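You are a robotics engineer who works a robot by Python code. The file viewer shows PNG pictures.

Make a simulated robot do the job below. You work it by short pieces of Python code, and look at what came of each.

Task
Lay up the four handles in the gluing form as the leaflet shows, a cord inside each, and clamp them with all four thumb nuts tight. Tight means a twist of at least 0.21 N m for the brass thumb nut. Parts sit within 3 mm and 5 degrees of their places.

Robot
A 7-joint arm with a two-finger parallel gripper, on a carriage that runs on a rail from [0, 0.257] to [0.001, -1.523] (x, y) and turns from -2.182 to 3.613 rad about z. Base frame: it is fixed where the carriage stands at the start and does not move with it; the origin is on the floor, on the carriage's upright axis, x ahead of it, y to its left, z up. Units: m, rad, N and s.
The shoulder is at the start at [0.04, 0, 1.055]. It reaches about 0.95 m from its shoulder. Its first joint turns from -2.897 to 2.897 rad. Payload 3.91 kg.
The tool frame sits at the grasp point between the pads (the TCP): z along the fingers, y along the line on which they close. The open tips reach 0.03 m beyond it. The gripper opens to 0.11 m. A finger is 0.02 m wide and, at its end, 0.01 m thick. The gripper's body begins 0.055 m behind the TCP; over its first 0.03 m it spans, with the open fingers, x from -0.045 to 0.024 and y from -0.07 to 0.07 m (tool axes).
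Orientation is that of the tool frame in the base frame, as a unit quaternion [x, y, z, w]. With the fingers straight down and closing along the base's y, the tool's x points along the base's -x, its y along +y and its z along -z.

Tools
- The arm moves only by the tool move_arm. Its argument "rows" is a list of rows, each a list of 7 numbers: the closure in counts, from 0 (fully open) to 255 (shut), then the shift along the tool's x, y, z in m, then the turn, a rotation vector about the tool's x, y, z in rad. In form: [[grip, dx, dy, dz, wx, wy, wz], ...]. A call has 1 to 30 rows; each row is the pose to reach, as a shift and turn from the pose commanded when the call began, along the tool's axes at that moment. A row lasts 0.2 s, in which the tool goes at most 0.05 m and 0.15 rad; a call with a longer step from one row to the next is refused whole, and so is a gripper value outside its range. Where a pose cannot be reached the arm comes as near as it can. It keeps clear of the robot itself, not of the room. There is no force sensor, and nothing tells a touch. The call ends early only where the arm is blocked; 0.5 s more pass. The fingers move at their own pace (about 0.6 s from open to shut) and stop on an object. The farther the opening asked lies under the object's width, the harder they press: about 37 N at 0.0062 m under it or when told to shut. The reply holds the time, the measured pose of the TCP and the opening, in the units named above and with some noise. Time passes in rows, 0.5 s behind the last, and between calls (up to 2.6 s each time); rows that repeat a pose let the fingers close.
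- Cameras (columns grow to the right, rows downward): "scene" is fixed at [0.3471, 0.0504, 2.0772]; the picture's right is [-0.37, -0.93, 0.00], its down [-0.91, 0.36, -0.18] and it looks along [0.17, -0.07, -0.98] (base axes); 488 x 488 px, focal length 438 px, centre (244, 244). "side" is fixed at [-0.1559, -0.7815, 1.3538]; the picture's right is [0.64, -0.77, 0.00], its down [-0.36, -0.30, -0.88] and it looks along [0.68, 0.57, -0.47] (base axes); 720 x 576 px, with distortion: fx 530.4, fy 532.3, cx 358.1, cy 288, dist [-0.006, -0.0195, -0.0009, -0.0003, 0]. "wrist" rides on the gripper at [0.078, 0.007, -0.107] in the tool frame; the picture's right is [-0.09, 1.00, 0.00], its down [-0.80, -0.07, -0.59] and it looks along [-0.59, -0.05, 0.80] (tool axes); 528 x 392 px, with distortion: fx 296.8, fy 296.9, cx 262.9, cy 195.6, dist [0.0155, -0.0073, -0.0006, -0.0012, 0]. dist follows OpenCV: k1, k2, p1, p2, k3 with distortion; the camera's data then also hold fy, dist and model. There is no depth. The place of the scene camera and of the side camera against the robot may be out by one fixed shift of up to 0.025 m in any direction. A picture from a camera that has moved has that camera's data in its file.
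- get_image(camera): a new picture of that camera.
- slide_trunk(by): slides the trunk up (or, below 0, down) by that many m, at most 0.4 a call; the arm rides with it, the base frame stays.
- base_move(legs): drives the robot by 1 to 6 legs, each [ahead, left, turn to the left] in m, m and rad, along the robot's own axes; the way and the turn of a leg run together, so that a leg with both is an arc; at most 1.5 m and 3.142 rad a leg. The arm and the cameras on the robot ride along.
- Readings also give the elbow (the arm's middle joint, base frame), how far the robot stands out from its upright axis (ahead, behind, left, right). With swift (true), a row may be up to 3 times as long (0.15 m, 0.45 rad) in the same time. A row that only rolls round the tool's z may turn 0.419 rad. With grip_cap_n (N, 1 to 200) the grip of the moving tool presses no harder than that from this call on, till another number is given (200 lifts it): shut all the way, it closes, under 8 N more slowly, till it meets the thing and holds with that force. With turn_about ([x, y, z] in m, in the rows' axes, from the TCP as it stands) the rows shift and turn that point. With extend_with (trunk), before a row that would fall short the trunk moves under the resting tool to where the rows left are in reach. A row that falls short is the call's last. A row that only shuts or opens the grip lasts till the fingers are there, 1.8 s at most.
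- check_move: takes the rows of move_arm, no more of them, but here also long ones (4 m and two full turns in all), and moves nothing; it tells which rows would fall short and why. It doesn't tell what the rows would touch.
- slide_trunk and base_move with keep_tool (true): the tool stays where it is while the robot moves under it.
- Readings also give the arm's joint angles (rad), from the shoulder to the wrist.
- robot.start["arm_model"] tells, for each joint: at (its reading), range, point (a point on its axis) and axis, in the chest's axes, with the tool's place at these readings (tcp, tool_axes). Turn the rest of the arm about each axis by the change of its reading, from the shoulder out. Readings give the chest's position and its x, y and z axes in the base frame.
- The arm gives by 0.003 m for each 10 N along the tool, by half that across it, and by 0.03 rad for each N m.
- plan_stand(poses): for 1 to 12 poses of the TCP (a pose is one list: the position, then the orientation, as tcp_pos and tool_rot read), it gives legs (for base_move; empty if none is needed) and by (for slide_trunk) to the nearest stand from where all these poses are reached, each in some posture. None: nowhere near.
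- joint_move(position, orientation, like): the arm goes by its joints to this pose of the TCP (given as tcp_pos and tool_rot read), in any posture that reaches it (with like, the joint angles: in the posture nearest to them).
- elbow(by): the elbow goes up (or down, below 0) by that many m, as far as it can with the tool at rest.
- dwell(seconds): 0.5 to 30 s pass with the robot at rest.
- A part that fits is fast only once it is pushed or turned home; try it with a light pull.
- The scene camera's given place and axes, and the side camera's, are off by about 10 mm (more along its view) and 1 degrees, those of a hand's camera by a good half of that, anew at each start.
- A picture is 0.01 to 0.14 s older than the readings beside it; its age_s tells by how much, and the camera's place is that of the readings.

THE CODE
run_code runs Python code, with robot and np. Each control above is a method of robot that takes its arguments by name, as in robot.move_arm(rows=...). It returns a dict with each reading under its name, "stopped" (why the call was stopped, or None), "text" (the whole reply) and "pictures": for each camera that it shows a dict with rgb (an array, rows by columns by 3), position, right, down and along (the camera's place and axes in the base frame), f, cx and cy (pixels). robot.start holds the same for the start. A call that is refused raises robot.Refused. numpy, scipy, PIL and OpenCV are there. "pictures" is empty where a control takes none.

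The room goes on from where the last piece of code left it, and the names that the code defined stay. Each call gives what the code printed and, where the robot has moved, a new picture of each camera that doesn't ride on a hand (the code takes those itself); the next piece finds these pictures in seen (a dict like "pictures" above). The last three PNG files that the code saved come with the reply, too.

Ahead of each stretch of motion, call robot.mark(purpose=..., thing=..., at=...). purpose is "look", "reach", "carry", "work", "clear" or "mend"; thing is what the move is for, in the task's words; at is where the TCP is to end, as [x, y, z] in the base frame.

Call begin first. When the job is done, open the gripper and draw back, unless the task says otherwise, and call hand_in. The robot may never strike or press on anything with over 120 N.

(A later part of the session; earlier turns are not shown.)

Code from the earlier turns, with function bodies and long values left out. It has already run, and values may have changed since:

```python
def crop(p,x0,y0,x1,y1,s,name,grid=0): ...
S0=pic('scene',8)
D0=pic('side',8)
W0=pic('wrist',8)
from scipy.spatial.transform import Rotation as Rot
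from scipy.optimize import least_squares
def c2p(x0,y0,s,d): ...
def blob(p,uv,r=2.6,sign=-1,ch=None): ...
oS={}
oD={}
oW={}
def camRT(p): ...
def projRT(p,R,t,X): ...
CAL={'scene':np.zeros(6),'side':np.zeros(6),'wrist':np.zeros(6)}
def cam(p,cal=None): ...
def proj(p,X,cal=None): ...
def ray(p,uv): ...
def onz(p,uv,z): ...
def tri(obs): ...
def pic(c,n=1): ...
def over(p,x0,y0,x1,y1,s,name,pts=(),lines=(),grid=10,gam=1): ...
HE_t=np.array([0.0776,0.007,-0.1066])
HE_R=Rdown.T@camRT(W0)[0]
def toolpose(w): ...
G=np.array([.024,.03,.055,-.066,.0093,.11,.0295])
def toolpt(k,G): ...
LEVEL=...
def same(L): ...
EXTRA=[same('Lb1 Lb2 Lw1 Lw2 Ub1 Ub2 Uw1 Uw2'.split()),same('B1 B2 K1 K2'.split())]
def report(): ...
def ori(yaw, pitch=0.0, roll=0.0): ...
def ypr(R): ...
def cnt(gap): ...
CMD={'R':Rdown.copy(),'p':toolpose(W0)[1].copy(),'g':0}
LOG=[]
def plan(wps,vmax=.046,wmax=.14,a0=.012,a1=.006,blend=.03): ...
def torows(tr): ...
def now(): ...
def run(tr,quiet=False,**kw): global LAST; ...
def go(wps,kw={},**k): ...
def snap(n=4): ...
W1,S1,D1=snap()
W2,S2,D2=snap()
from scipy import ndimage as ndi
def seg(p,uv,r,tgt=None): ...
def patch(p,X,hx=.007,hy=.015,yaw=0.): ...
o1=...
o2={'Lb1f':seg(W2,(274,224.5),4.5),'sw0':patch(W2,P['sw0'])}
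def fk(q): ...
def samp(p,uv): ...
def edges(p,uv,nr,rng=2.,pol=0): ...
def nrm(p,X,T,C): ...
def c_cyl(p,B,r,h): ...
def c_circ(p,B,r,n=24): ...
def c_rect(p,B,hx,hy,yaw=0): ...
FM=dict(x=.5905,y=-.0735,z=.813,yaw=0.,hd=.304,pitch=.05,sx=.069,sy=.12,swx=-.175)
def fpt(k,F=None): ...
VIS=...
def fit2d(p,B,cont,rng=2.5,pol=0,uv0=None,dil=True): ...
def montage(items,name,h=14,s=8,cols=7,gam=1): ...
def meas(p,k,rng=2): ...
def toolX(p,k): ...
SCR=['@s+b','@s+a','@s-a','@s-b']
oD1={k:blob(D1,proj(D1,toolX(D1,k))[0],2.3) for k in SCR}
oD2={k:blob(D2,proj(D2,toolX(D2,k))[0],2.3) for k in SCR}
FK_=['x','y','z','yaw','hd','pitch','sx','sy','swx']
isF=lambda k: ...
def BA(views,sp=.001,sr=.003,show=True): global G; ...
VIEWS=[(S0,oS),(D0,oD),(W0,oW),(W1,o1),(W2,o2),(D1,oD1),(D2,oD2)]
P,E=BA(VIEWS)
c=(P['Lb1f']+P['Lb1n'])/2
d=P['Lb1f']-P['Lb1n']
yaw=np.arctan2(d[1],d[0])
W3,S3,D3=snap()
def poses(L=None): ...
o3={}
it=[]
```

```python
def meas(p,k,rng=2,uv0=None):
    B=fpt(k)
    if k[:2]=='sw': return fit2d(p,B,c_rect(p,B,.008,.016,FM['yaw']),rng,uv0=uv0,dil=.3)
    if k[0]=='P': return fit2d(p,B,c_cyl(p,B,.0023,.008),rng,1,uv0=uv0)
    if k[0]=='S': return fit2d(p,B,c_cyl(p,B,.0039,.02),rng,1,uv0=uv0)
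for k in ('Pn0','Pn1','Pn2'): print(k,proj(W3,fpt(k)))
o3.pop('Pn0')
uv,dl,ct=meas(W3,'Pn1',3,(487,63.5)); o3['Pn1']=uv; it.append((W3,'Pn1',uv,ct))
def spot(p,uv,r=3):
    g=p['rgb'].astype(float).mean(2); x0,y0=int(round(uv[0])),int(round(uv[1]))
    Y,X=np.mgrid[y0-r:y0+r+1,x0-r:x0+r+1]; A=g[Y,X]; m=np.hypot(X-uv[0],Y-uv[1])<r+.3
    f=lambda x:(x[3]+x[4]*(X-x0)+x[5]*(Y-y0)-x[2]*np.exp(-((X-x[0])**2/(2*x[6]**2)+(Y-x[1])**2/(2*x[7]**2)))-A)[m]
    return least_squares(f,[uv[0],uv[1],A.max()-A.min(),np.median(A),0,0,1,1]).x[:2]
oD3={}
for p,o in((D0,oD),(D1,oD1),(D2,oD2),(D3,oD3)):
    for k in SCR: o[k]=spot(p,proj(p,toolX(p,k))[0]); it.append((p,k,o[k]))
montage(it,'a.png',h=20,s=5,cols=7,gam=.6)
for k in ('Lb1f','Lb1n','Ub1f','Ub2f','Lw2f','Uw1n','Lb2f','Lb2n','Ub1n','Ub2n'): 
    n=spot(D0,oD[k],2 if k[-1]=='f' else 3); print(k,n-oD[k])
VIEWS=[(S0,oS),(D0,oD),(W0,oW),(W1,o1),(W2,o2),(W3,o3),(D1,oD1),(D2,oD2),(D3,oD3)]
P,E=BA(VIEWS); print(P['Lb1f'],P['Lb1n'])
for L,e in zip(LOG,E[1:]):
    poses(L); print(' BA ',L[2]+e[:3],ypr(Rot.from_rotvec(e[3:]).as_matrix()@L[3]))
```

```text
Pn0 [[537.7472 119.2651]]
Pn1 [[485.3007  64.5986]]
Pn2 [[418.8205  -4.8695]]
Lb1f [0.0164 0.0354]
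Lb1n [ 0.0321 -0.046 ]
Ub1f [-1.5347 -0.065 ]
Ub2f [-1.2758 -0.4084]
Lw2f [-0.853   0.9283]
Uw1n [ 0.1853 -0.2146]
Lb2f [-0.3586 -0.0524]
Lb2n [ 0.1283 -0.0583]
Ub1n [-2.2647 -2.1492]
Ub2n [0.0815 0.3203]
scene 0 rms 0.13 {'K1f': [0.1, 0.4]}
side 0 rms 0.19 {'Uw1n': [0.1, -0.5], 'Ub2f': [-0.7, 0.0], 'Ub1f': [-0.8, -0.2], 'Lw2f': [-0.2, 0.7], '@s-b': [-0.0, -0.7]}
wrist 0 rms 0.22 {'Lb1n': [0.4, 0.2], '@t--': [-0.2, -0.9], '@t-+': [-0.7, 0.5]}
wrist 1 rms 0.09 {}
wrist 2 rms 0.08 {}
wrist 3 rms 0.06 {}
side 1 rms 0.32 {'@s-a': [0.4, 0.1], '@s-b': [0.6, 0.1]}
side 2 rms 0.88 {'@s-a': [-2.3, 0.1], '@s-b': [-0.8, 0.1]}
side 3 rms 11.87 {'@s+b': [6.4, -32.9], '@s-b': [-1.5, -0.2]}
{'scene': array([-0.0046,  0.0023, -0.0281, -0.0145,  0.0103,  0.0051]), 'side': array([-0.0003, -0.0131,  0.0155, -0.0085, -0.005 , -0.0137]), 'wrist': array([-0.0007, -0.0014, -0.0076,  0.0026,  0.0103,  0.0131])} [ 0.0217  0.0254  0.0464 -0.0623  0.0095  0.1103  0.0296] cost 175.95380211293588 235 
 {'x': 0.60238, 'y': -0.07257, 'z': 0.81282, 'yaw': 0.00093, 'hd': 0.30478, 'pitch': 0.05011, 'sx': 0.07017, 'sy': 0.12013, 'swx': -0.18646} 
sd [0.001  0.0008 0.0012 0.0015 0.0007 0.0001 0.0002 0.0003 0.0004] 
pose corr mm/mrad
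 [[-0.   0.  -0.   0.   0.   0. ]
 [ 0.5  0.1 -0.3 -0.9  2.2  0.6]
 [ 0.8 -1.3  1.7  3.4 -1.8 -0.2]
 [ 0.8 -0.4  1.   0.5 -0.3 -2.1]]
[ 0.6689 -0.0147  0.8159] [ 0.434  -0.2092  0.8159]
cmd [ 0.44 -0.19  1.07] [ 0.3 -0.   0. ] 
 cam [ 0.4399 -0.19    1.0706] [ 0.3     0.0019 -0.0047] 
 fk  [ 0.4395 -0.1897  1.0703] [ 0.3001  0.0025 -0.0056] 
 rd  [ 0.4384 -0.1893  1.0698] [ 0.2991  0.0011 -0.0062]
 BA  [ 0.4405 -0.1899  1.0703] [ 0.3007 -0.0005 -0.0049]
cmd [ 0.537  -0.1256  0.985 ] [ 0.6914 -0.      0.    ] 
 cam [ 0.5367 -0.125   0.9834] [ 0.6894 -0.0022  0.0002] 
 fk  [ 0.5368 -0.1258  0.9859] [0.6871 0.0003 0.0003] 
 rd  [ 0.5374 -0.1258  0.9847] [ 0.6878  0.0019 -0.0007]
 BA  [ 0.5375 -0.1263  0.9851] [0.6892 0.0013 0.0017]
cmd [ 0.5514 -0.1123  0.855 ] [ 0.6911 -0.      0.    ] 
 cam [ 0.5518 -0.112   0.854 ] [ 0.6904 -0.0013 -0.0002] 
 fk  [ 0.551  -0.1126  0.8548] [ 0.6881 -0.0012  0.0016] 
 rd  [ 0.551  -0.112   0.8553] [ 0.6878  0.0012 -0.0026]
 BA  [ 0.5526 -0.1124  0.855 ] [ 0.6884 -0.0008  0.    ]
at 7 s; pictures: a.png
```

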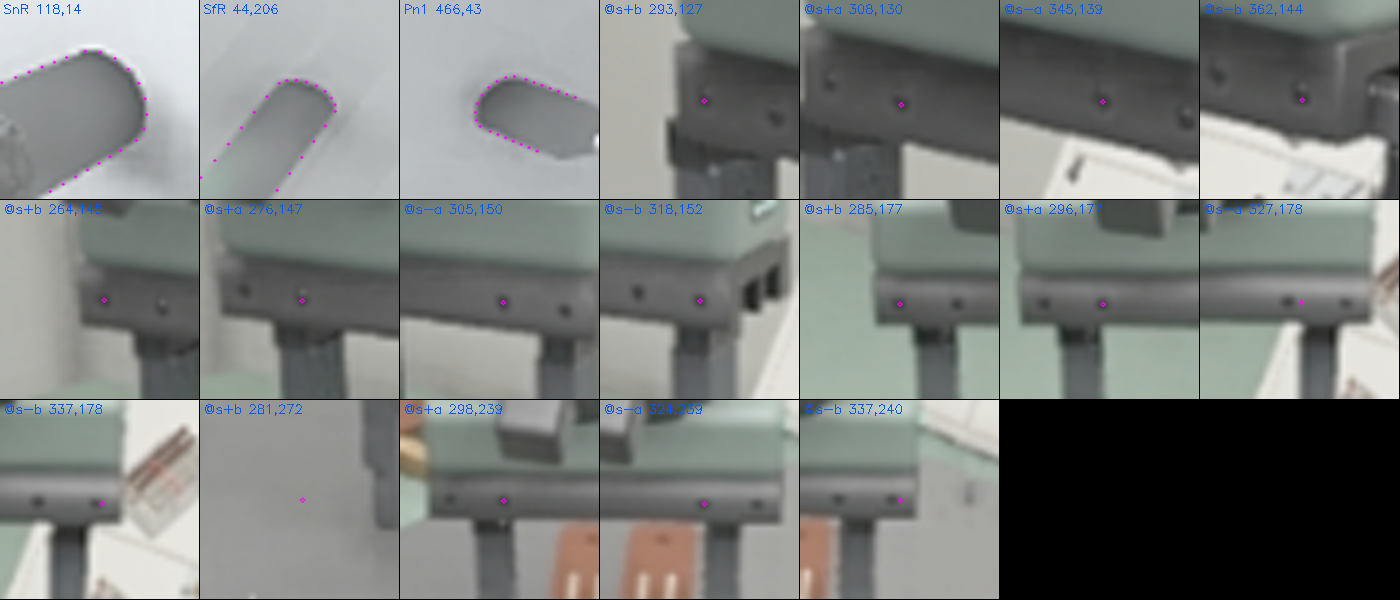

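```python
def fuse(L,contact=False):
    Rf,pf=fk(L[4]['joint angles']); Rr=Rot.from_quat(L[4]['tool_rot']).as_matrix()
    wp=np.array([0 if contact else 3,1,5,1.5]); wr=np.array([0 if contact else .4,1,4,1.3])
    p=(wp[:,None]*np.array([L[0],L[2],pf,L[4]['tcp_pos']])).sum(0)/wp.sum()
    R=Rot.from_matrix([L[1],L[3],Rf,Rr]).mean(wr).as_matrix(); return R,p
def settool(ps,T):
    for p in ps:
        p['tool']=T
        if p['cam']=='wrist':
            R=T[0]@HE_R; p['right'],p['down'],p['along']=R.T; p['position']=T[1]+T[0]@HE_t
for L,ps in zip(LOG,[(W1,S1,D1),(W2,S2,D2),(W3,S3,D3)]): settool(ps,fuse(L))
def snap(n=4,contact=False):
    ps=[pic(c,n) for c in('wrist','scene','side')]; settool(ps,fuse(LOG[-1],contact)); return ps
def spot(p,uv,r=2.5,sign=-1):
    Y,X=np.mgrid[-r-1:r+1.01:.1,-r-1:r+1.01:.1]; g=sign*samp(p,np.stack([X+uv[0],Y+uv[1]],-1)).mean(-1)
    H=ndi.gaussian_filter(g,5,mode='nearest')-ndi.gaussian_filter(g,11,mode='nearest'); H[np.hypot(X,Y)>r-1]=-1e9
    i=np.unravel_index(H.argmax(),H.shape); return np.array([X[i]+uv[0],Y[i]+uv[1]])
for p,o in((D0,oD),(D1,oD1),(D2,oD2),(D3,oD3)):
    for k in SCR: o[k]=spot(p,proj(p,toolX(p,k))[0])
oD['Ub1f']=spot(D0,oD['Ub1f']); oD['Ub2f']=spot(D0,oD['Ub2f']); oD['Lw2f']=spot(D0,oD['Lw2f']); oD['Lw1f']=spot(D0,oD['Lw1f']); oD['Uw1f']=spot(D0,oD['Uw1f'])
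P,E=BA(VIEWS,.0004,.001); print(P['Lb1f'],P['Lb1n'])
def band(p,c,ax,hw,ss,rng=5,pol=0,show=None,up=(0,0,1)):
    """two long edges of a flat part: returns side offset at s=0, yaw offset, width"""
    ax=np.array(ax,float)/np.linalg.norm(ax); sd=np.cross(up,ax); sd/=np.linalg.norm(sd); ss=np.asarray(ss)
    x=np.array([0,0,hw]); S=np.r_[ss,ss]; sg=np.r_[np.ones(len(ss)),-np.ones(len(ss))]
    for r in (rng,2,1.5):
        C=c+S[:,None]*ax+(x[0]+x[1]*S)[:,None]*sd; X=C+(sg*x[2])[:,None]*sd
        uv,n=nrm(p,X,np.tile(ax,(len(S),1)),C); k=((proj(p,X+sd*1e-4)-uv)*n).sum(1)/1e-4
        off,ok,m=edges(p,uv,n,r,pol); A=np.c_[k,k*S,k*sg]
        s=least_squares(lambda d:(A@d-off)[ok]/.15,np.zeros(3),loss='soft_l1',x_scale=[1e-3,1e-2,1e-3]); x=x+s.x
    if show: over(p,*show,pts=(uv+off[:,None]*n)[ok])
    return x[0],x[1],2*x[2],np.median(abs(s.fun))*.15
c=(P['Lb1f']+P['Lb1n'])/2; d=P['Lb1f']-P['Lb1n']; yaw=np.arctan2(d[1],d[0]); print(c,yaw,W3['tool'][1],ypr(W3['tool'][0]))
print(band(W3,c,d,.016,np.linspace(-.06,.07,27),show=(150,0,380,270,4,'a.png')))
print(band(W2,c,d,.016,np.linspace(-.07,.14,27)))
print(band(W1,c,d,.016,np.linspace(-.13,-.03,27)))
```

```text
scene 0 rms 0.12 {'K1f': [0.1, 0.5]}
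side 0 rms 0.18 {'Uw2f': [-0.4, -0.0], 'Uw1n': [-0.1, -0.6], 'Uw1f': [0.0, -0.6], '@s+a': [0.1, -0.4], '@s-b': [-0.4, -0.8]}
wrist 0 rms 0.23 {'Lb1n': [0.4, 0.2], '@t--': [-0.3, -1.0], '@t-+': [-0.6, 0.5]}
wrist 1 rms 0.09 {}
wrist 2 rms 0.09 {}
wrist 3 rms 0.06 {}
side 1 rms 0.22 {}
side 2 rms 0.12 {}
side 3 rms 0.07 {}
{'scene': array([-0.004 ,  0.0062, -0.027 , -0.0121,  0.01  ,  0.0038]), 'side': array([-0.0003, -0.0132,  0.0154, -0.0087, -0.0054, -0.0136]), 'wrist': array([-0.0008, -0.0012, -0.0074,  0.0035,  0.011 ,  0.0126])} [ 0.0219  0.0252  0.0461 -0.0625  0.0095  0.1103  0.0296] cost 62.27726579315864 235 
 {'x': 0.60171, 'y': -0.07247, 'z': 0.81291, 'yaw': 0.00127, 'hd': 0.30458, 'pitch': 0.05008, 'sx': 0.07011, 'sy': 0.12008, 'swx': -0.18633} 
sd [0.0006 0.0004 0.0009 0.0011 0.0004 0.0001 0.0001 0.0002 0.0002] 
pose corr mm/mrad
 [[-0.   0.  -0.   0.1 -0.   0. ]
 [ 0.3 -0.1  0.  -0.   1.1  0.6]
 [-0.1 -0.2  0.1  0.  -0.1  0.6]
 [ 0.7  0.   0.3 -0.2 -0.5 -0.6]]
[ 0.6681 -0.0147  0.816 ] [ 0.4336 -0.2091  0.8159]
[ 0.5508 -0.1119  0.8159] 0.6921155952880051 [ 0.5512 -0.1124  0.8548] [ 0.6886 -0.0007  0.0004]
(np.float64(0.00032095549410284874), np.float64(0.0019133108058101867), np.float64(0.031889683945522), np.float64(0.08450614072138973))
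(np.float64(-5.963465431082811e-05), np.float64(0.0006337708441539734), np.float64(0.03198504333695046), np.float64(0.09285324856736107))
(np.float64(-6.184444044550507e-05), np.float64(-0.00016067639653709204), np.float64(0.03224817410641858), np.float64(0.07341382504297815))
at 7 s; pictures: a.png
```

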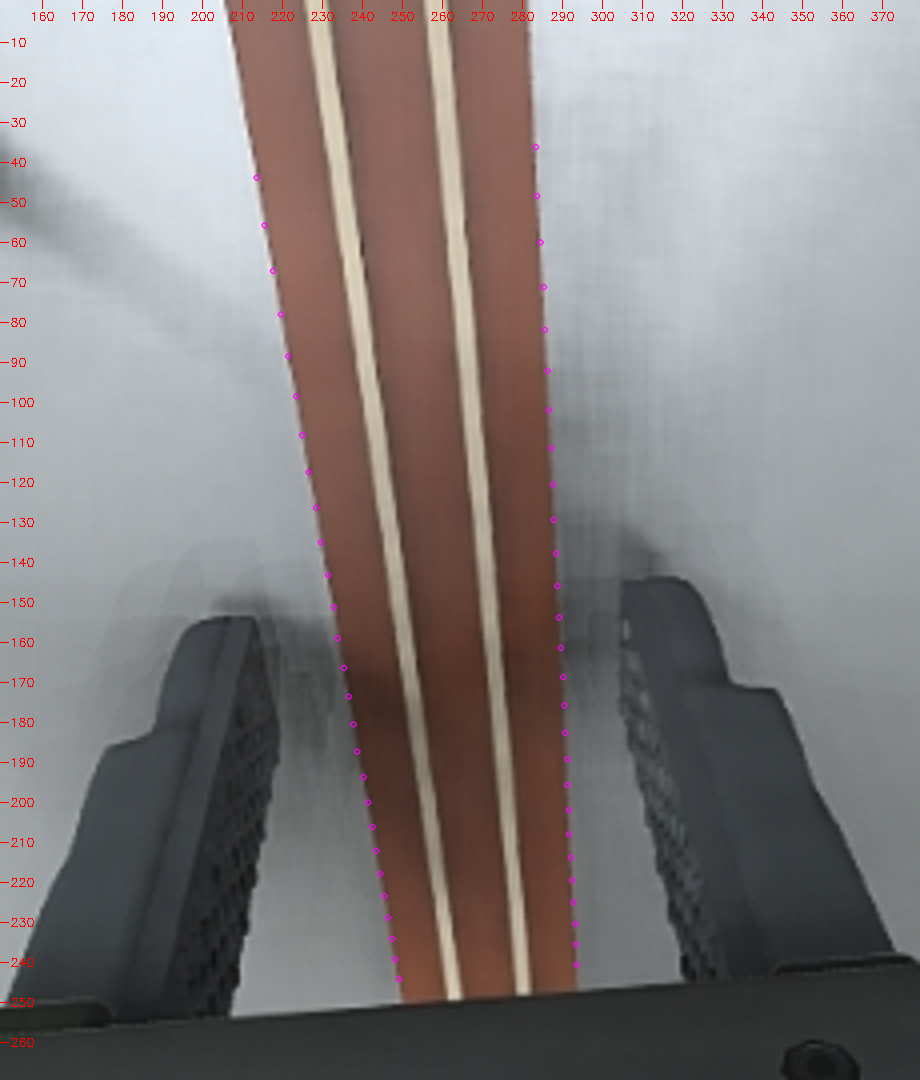

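```python
def height(p,k,uv):
    B=fpt(k); zs=np.arange(0,.06,.0001); q=proj(p,B+zs[:,None]*[0,0,1]); e=np.linalg.norm(q-uv,axis=1); return zs[e.argmin()],e.min()
print(height(W3,'SnR',(94.8,53.5)),height(W2,'SnR',(186.3,46)),height(W3,'Pn1',(506,70.3)),height(W2,'Pn0',(430.9,89.2)),height(D0,'SnR',(355.7,298.6)),height(D0,'Pn3',(309,319.5)))
pg=np.array([.5508,-.1118,.8435]); Rg=ori(.6935)
tr=plan([(pg,Rg,cnt(.048))])+[(pg,Rg,cnt(.048))]+[(pg,Rg,cnt(.027))]
run(tr); poses()
W4,S4,D4=snap()
crop(W4,0,0,528,280,3,'a.png',20); crop(D4,270,230,400,360,8,'b.png',10)
Rt,pt=W4['tool']; print(band(W4,c,d,.016,np.linspace(-.06,.06,27)))
```

```text
(np.float64(0.043300000000000005), np.float64(2.7820749798026383)) (np.float64(0.0437), np.float64(0.1285767090614197)) (np.float64(0.0146), np.float64(2.528021360131329)) (np.float64(0.014), np.float64(0.16746799951042912)) (np.float64(0.0431), np.float64(0.10994115540552309)) (np.float64(0.0159), np.float64(0.23897314246245555))
t 8.6 at [ 0.5506 -0.1113  0.8442] ypr [ 0.6958 -0.0005 -0.0022] | err mm [-0.24  0.46  0.68] mrad [-2.  -1.1  2.3] gap 0.0307 q [0.293, 0.719, 0.101, 1.787, -0.113, 0.641, -0.82]
cmd [ 0.5508 -0.1118  0.8435] [ 0.6935 -0.      0.    ] 
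 cam [ 0.5506 -0.1113  0.8442] [ 0.6958 -0.0005 -0.0022] 
 fk  [ 0.5506 -0.1124  0.8451] [ 0.6938 -0.0007 -0.0008] 
 rd  [ 0.55   -0.1113  0.8454] [ 0.6934 -0.      0.    ]
(np.float64(9.593591520712326e-05), np.float64(0.0007337807522859738), np.float64(0.03182935929890379), np.float64(0.12590948147362208))
at 9 s; pictures: scene, side, a.png, b.png
```

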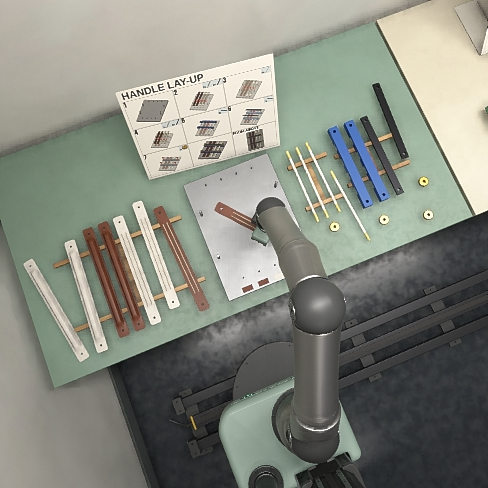

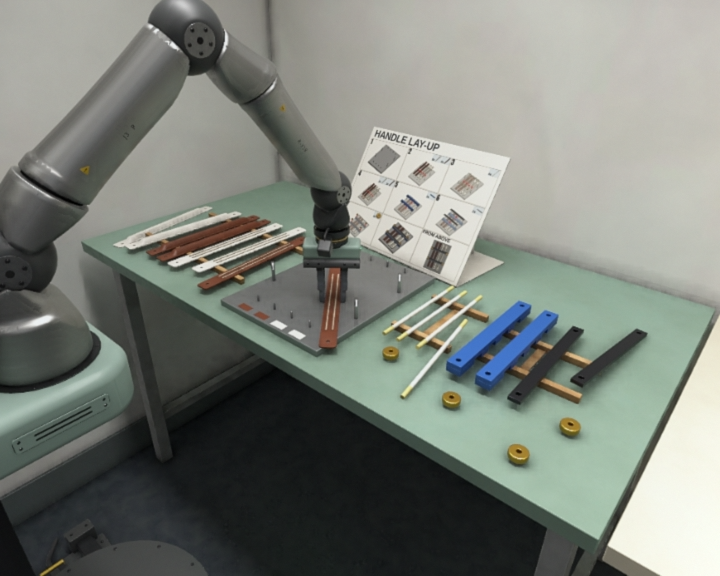

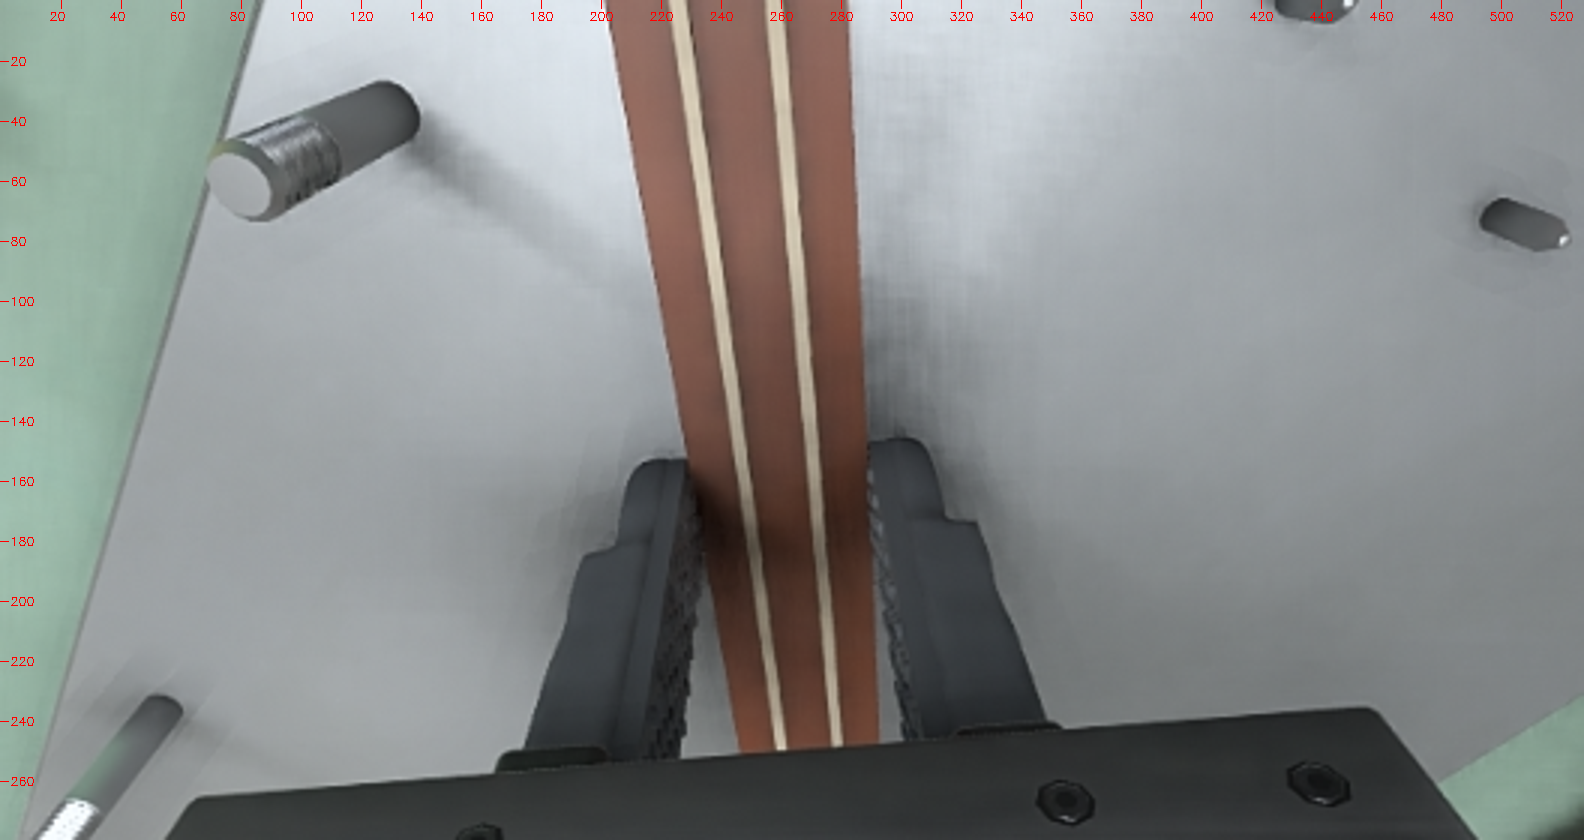

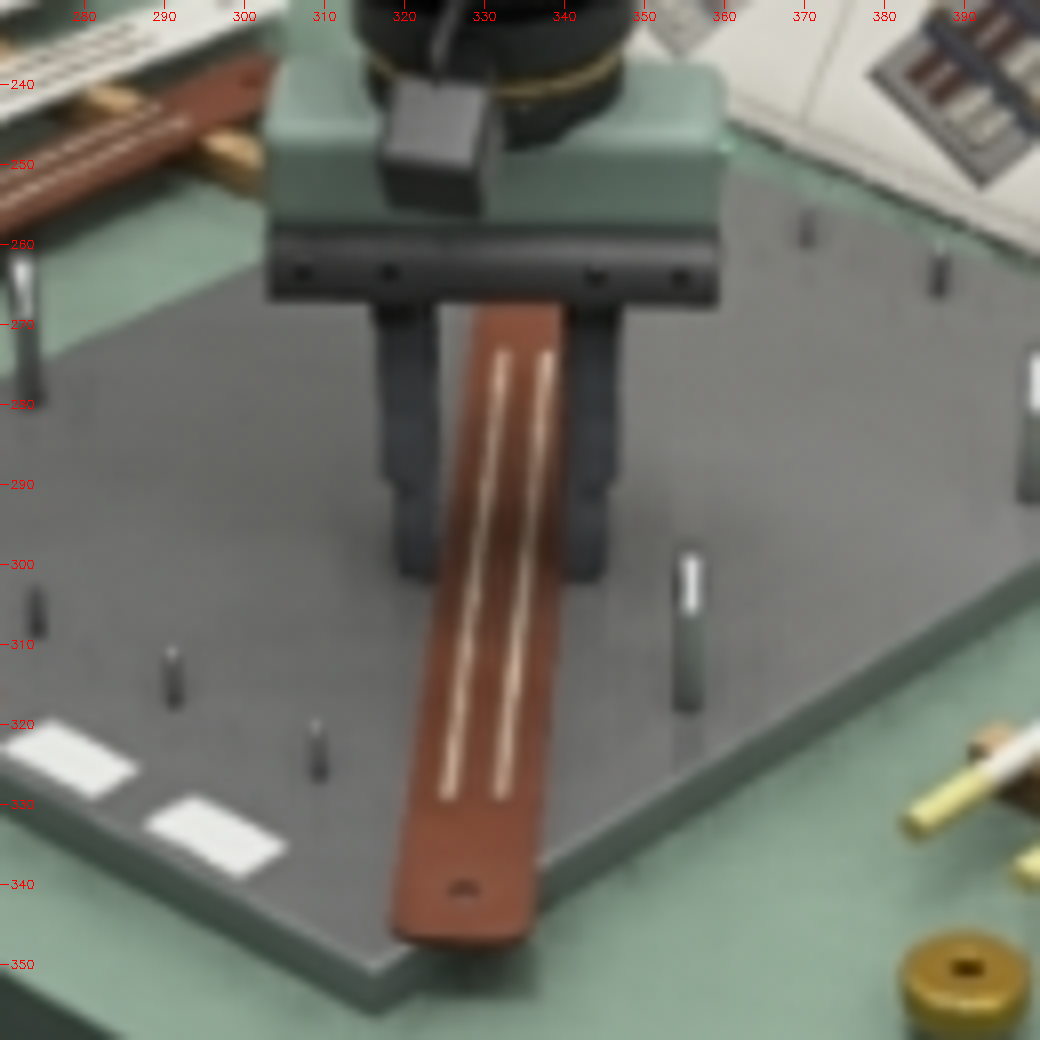

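```python
def pnp(ps,keys,sp=.0005,sr=.0012,show=None,rng=3,extra={}):
    W=ps[0]; Rt,pt=W['tool']; o={}; it=[]
    for k in keys:
        uv,dl,ct=meas(W,k,rng)
        if uv is not None and abs(dl)<.7: o[k]=(fpt(k),uv); it.append((W,k,uv,ct))
        else: print('miss',k)
    o.update(extra)
    Rc,tc=cam(W); X=np.array([v[0] for v in o.values()]); U=np.array([v[1] for v in o.values()])
    def f(x):
        dR=Rot.from_rotvec(x[3:]).as_matrix()
        return np.r_[((projRT(W,dR@Rc,dR@(tc-pt)+pt+x[:3],X)-U)/.15).ravel(),x[:3]/sp,x[3:]/sr]
    s=least_squares(f,np.zeros(6),x_scale=1e-3,loss='soft_l1'); x=s.x
    settool(ps,(Rot.from_rotvec(x[3:]).as_matrix()@Rt,pt+x[:3]))
    print('pnp corr',np.round(x*1e3,2),'res px',np.round(s.fun[:-6]*.15,2),'->',W['tool'][1],ypr(W['tool'][0]))
    if show: montage(it,show,h=24,s=5,cols=6)
pnp((W4,S4,D4),['SnR','SfR','Pn1'])
Rt,pt=W4['tool']; hold=Rt.T@(c-pt); print('strip top centre in tool',hold,band(W4,c,d,.016,np.linspace(-.06,.06,27)))
def lane(i): return (fpt(f'Pn{i}')+fpt(f'Pf{i}'))/2
L1=lane(1); print(L1)
robot.mark(purpose='carry',thing='brown lower strip',at=[float(L1[0]),float(L1[1]),.8455])
g=CMD['g']
go([(CMD['p']+[0,0,.04],CMD['R'],g),([L1[0],L1[1],.885],ori(FM['yaw']),g),([L1[0],L1[1],.865],ori(FM['yaw']),g)],blend=.018); poses()
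W5,S5,D5=snap()
crop(W5,0,0,528,280,3,'a.png',20); crop(D5,230,210,430,345,8,'b.png',10); crop(S5,185,160,300,300,8,'c.png',10)
```

```text
pnp corr [ 0.77  0.03  0.18 -0.35 -0.46  1.68] res px [ 0.03  0.14 -0.07 -0.03  0.01 -0.09] -> [ 0.5514 -0.112   0.8448] [ 0.6957 -0.0004 -0.0014]
strip top centre in tool [0.0003 0.0004 0.0288] (np.float64(-0.000372933447362725), np.float64(0.0021990805870384196), np.float64(0.031932946157864975), np.float64(0.1035157935180806))
[ 0.6017 -0.0474  0.8129]
t 11.4 at [ 0.6023 -0.0464  0.8656] ypr [ 0.0026 -0.004  -0.0026] | err mm [0.61 1.05 0.61] mrad [-2.6  4.   1.3] gap 0.0307 q [0.045, 0.757, -0.054, 1.621, 0.052, 0.766, -0.124]
cmd [ 0.6017 -0.0474  0.865 ] [ 0.0013 -0.      0.    ] 
 cam [ 0.6023 -0.0464  0.8656] [ 0.0026 -0.004  -0.0026] 
 fk  [ 0.6025 -0.0471  0.8667] [ 0.0022 -0.0011 -0.001 ] 
 rd  [ 0.6006 -0.0478  0.8659] [ 0.002 -0.002 -0.002]
at 11 s; pictures: scene, side, a.png, b.png, c.png
```

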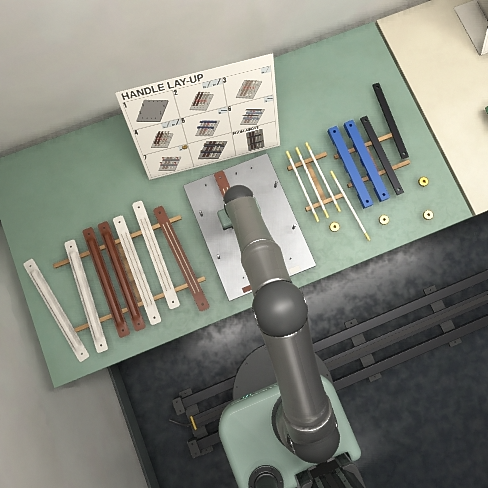

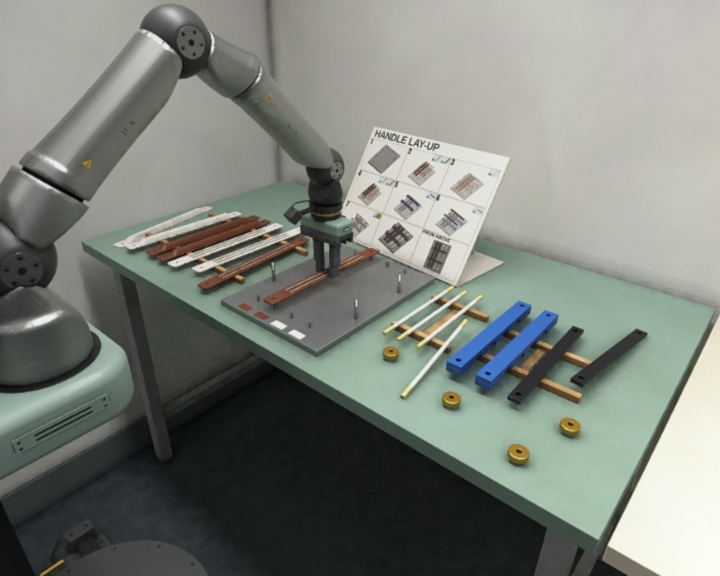

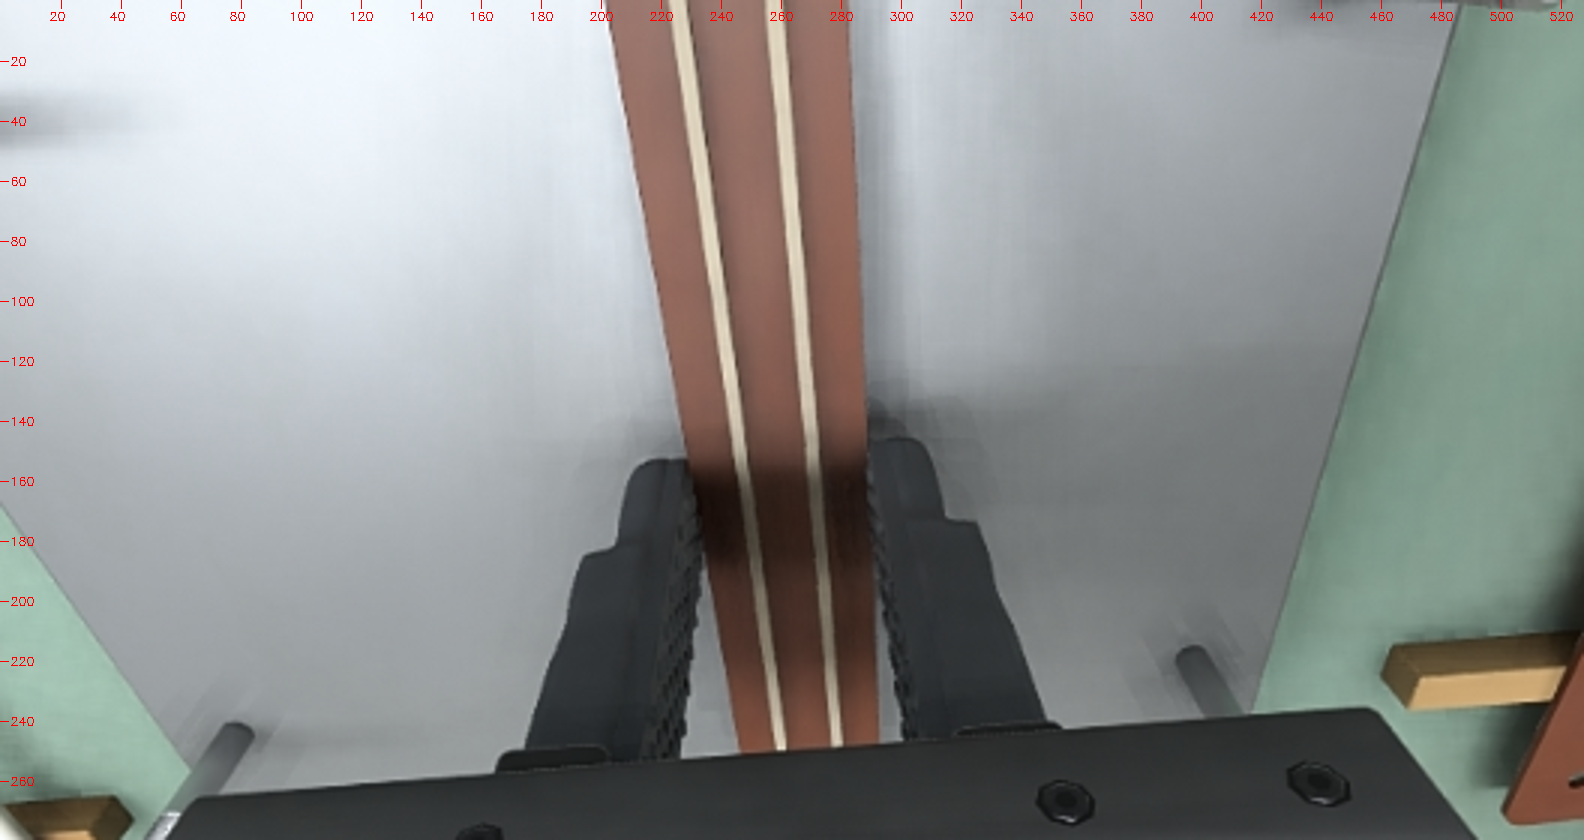

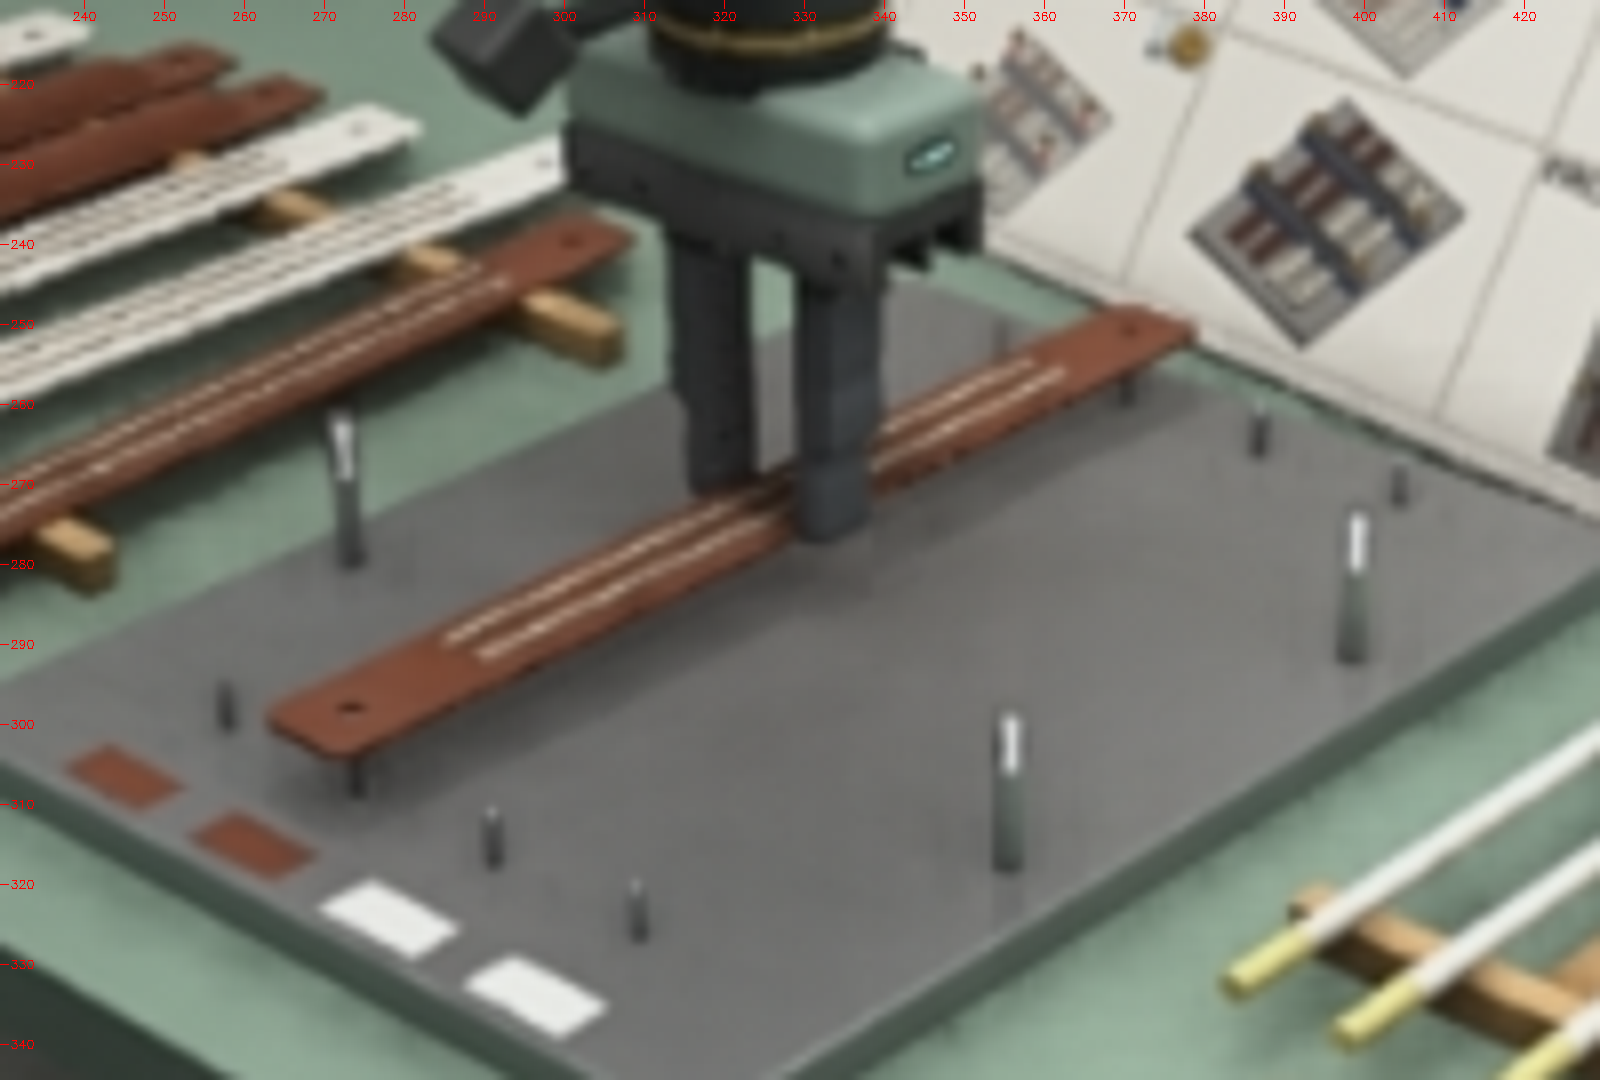

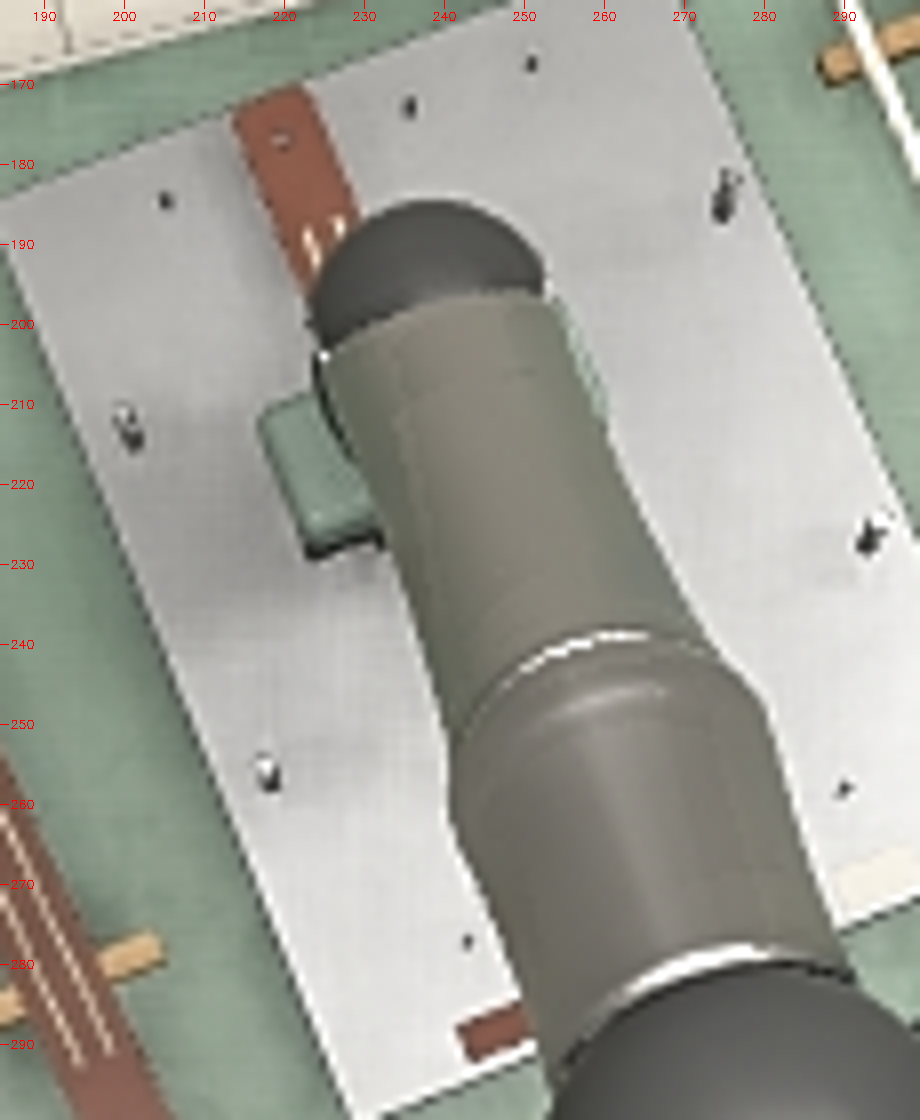

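```python
pnp((W5,S5,D5),['SfR','SfL'])
def inhand(W,ztop,hw=.016,ss=np.r_[np.linspace(-.06,-.018,14),np.linspace(.025,.06,12)],show=None,rng=4):
    Rt,pt=W['tool']; r=band(W,pt+Rt@[0,0,ztop],-Rt[:,0],hw,ss,rng=rng,show=show,up=-Rt[:,2]); return np.array(r)
print('in hand W4',inhand(W4,.0288),'W5',inhand(W5,.0288))
def ends(W,s0,lat,dyaw,ztop,half):
    Rt,pt=W['tool']; return [pt+Rt@[-(s0+s),lat+dyaw*(s0+s),ztop] for s in(-half,half)]
r=inhand(W5,.0288); hn,hf=ends(W5,-.0003,r[0],r[1],.0288,FM['hd']/2)
print('hole-pin mm',(hn-fpt('Pn1'))*1e3,(hf-fpt('Pf1'))*1e3)
for p,X in((D5,hn),(D5,hf),(S5,hf)):
    uv=proj(p,X)[0]; m=spot(p,uv,3,-1 if p is D5 else 1); print(p['cam'],m-uv,(onz(p,m,X[2])-X)*1e3)
```

```text
pnp corr [ 0.48  0.49 -0.45  0.52  0.03  0.15] res px [ 0.04 -0.01 -0.01  0.01] -> [ 0.6025 -0.0467  0.8656] [ 0.0023 -0.0017 -0.0008]
in hand W4 [ 0.     -0.0016  0.0319  0.0908] W5 [ 0.0001 -0.0017  0.032   0.1395]
hole-pin mm [ 0.4341  0.882  24.1005] [ 0.4343  0.6857 23.595 ]
side [ 0.2 -0.1] [0.532  0.0076 0.    ]
side [ 0.6 -1.9] [9.4059 5.8744 0.    ]
scene [-0.5  0.2] [-0.0223  1.6261  0.    ]
at 11 s; pictures: none, as the robot has not moved
```

```python
pl=CMD['p']+[-.0004,-.0008,0]; Rl=CMD['R']
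go([([pl[0],pl[1],.8615],Rl,g),([pl[0],pl[1],.8438],Rl,g)],vmax=.007,wmax=.03,blend=.001); poses()
W6,S6,D6=snap(); pnp((W6,S6,D6),['SfL']); print(inhand(W6,.0288))
crop(D6,230,210,430,345,8,'b.png',10)
```

```text
t 12.5 at [ 0.6013 -0.0479  0.8442] ypr [ 0.0024 -0.0039 -0.0025] | err mm [0.02 0.35 0.41] mrad [-2.5  3.9  1.1] gap 0.0307 q [0.049, 0.792, -0.052, 1.627, 0.054, 0.724, -0.127]
cmd [ 0.6013 -0.0482  0.8438] [ 0.0013 -0.      0.    ] 
 cam [ 0.6013 -0.0479  0.8442] [ 0.0024 -0.0039 -0.0025] 
 fk  [ 0.6014 -0.0486  0.8453] [ 0.001  -0.0001 -0.0013] 
 rd  [ 0.6008 -0.0481  0.846 ] [ 0.002 -0.    -0.002]
miss SfL
Traceback (most recent call last):
  File "code24", line 4, in <module>
    W6,S6,D6=snap(); pnp((W6,S6,D6),['SfL']); print(inhand(W6,.0288))
                     ~~~^^^^^^^^^^^^^^^^^^^^
  File "code22", line 13, in pnp
    s=least_squares(f,np.zeros(6),x_scale=1e-3,loss='soft_l1'); x=s.x
  File "code22", line 12, in f
    return np.r_[((projRT(W,dR@Rc,dR@(tc-pt)+pt+x[:3],X)-U)/.15).ravel(),x[:3]/sp,x[3:]/sr]
                   ~~~~~~^^^^^^^^^^^^^^^^^^^^^^^^^^^^^^^
  File "code5", line 38, in projRT
    c=(np.atleast_2d(X)-t)@R; x=c[:,0]/c[:,2]; y=c[:,1]/c[:,2]
       ~~~~~~~~~~~~~~~~^~
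ValueError: operands could not be broadcast together with shapes (1,0) (3,)
at 13 s; pictures: scene, side
```

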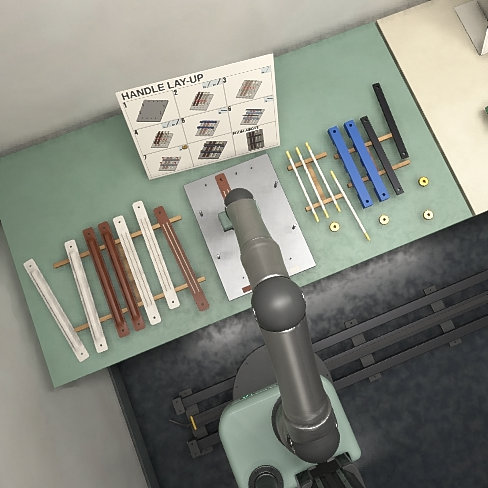

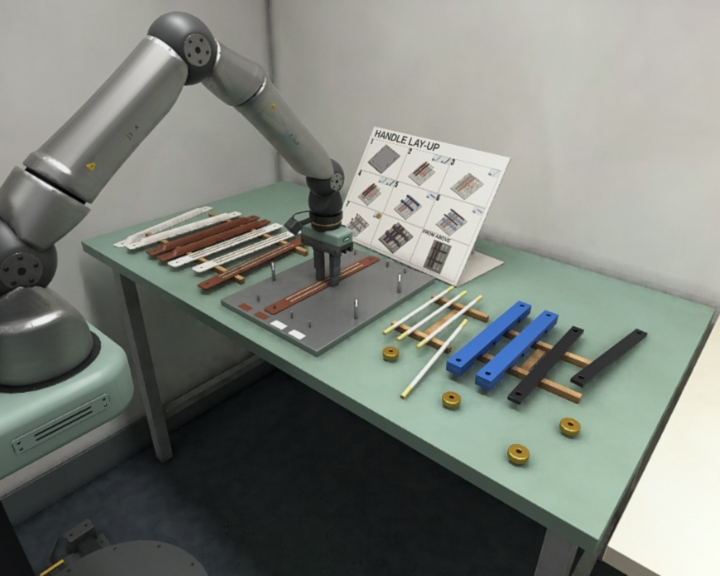

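```python
print(inhand(W6,.0288))
crop(D6,230,210,430,345,8,'b.png',10); crop(W6,0,0,528,280,2,'a.png',20)
```

```text
[ 0.0001 -0.0013  0.0319  0.0865]
at 13 s; pictures: b.png, a.png
```

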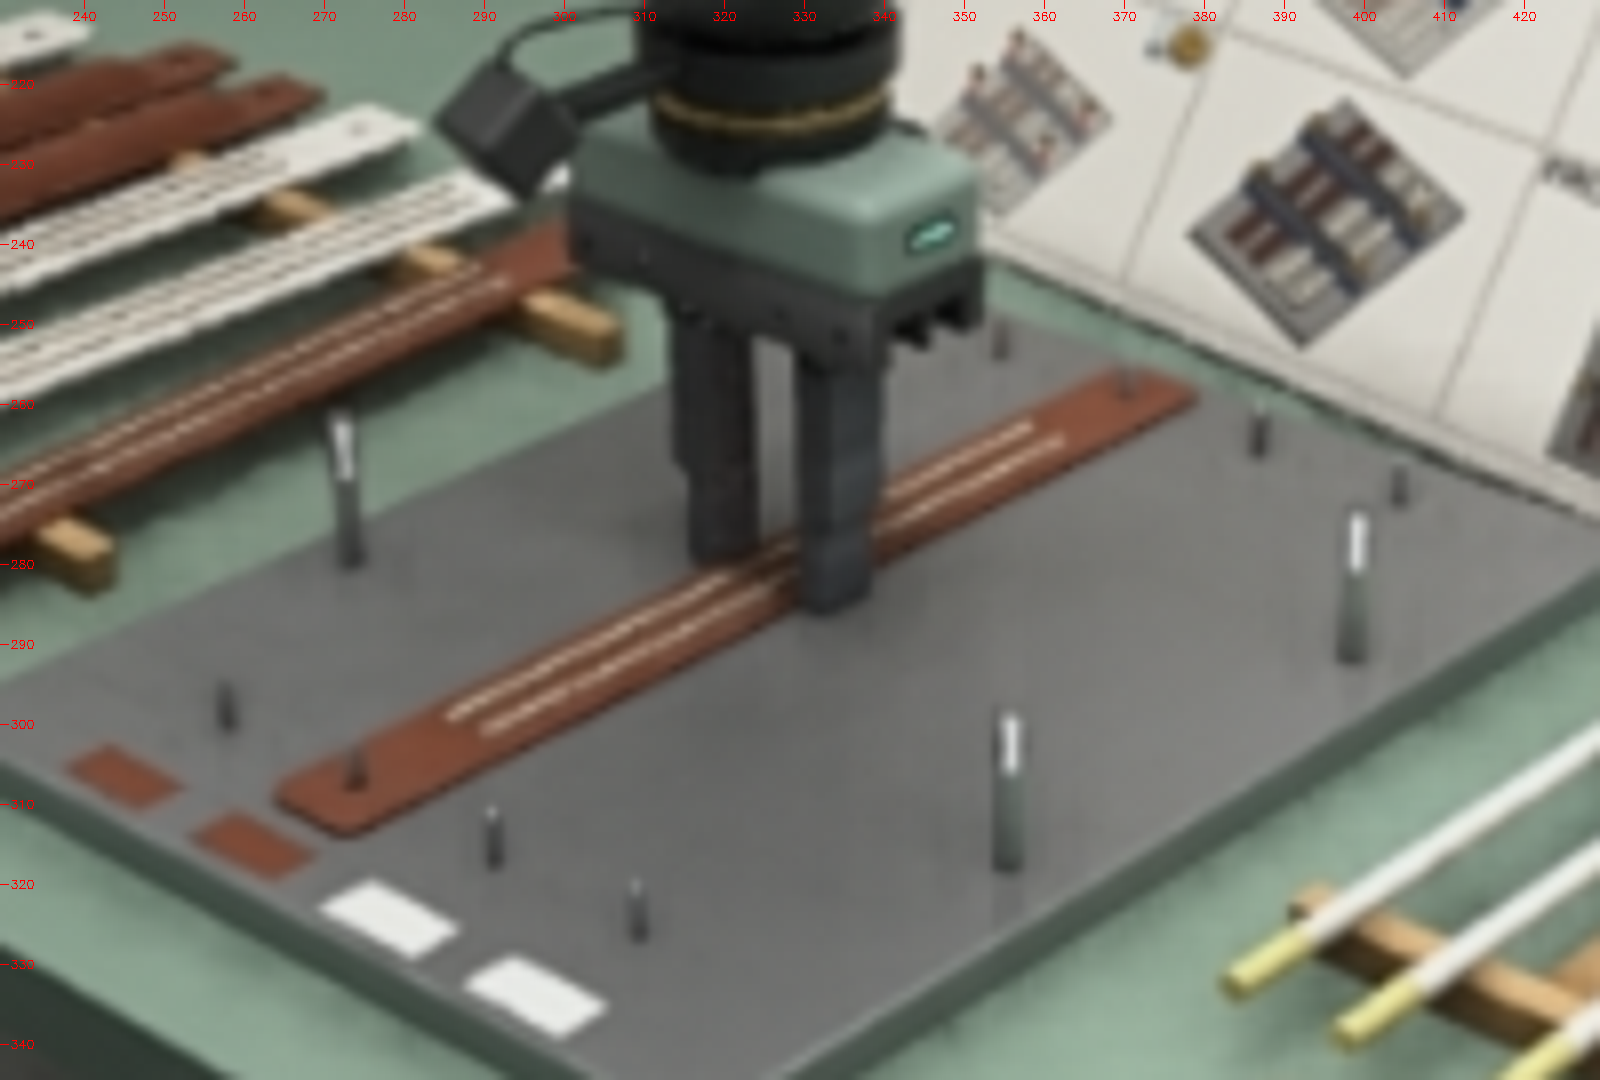

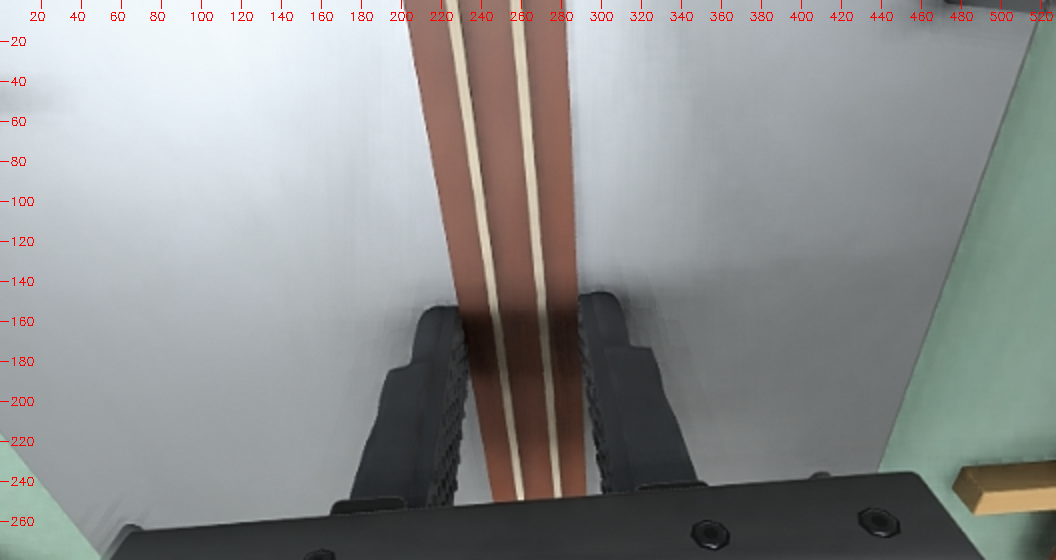

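```python
def fl(p): return [float(x) for x in p]
def part(k):
    d=P[k+'f']-P[k+'n']; return (P[k+'f']+P[k+'n'])/2,np.arctan2(d[1],d[0]),np.arcsin(d[2]/np.linalg.norm(d))
def release(gap,thing):
    robot.mark(purpose='clear',thing=thing,at=fl(CMD['p']))
    run([(CMD['p'],CMD['R'],cnt(gap))],quiet=True)
def letgo_and(wps,gap,**k):
    tr=[(CMD['p'].copy(),CMD['R'],cnt(gap))]+plan(wps,**k); return run(tr)
c,yw,pi_=part('Lb2'); print(c,yw,pi_)
robot.mark(purpose='reach',thing='second brown lower strip',at=fl(c+[0,0,.0275]))
g=cnt(.046)
letgo_and([(CMD['p']+[0,0,.085],CMD['R'],g),([c[0],c[1],.935],ori(yw),g)],.046,blend=.04); poses()
W7,S7,D7=snap()
crop(W7,0,0,528,280,3,'a.png',20)
```

```text
[0.5745 0.1512 0.8144] 0.06798933886830516 -0.00014916745789009963
t 15.7 at [0.5742 0.1532 0.935 ] ypr [ 0.0655 -0.0016 -0.0053] | err mm [-0.37  1.97  0.02] mrad [-5.4  1.2 -2.5] gap 0.0459 q [-0.295, 0.63, -0.024, 1.63, 0.012, 0.883, 0.204]
cmd [0.5745 0.1512 0.935 ] [ 0.068 -0.     0.   ] 
 cam [0.5742 0.1532 0.935 ] [ 0.0655 -0.0016 -0.0053] 
 fk  [0.575  0.1515 0.9351] [ 0.064  -0.0002 -0.005 ] 
 rd  [0.5737 0.1523 0.9359] [ 0.064  -0.0001 -0.002 ]
at 16 s; pictures: scene, side, a.png
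```

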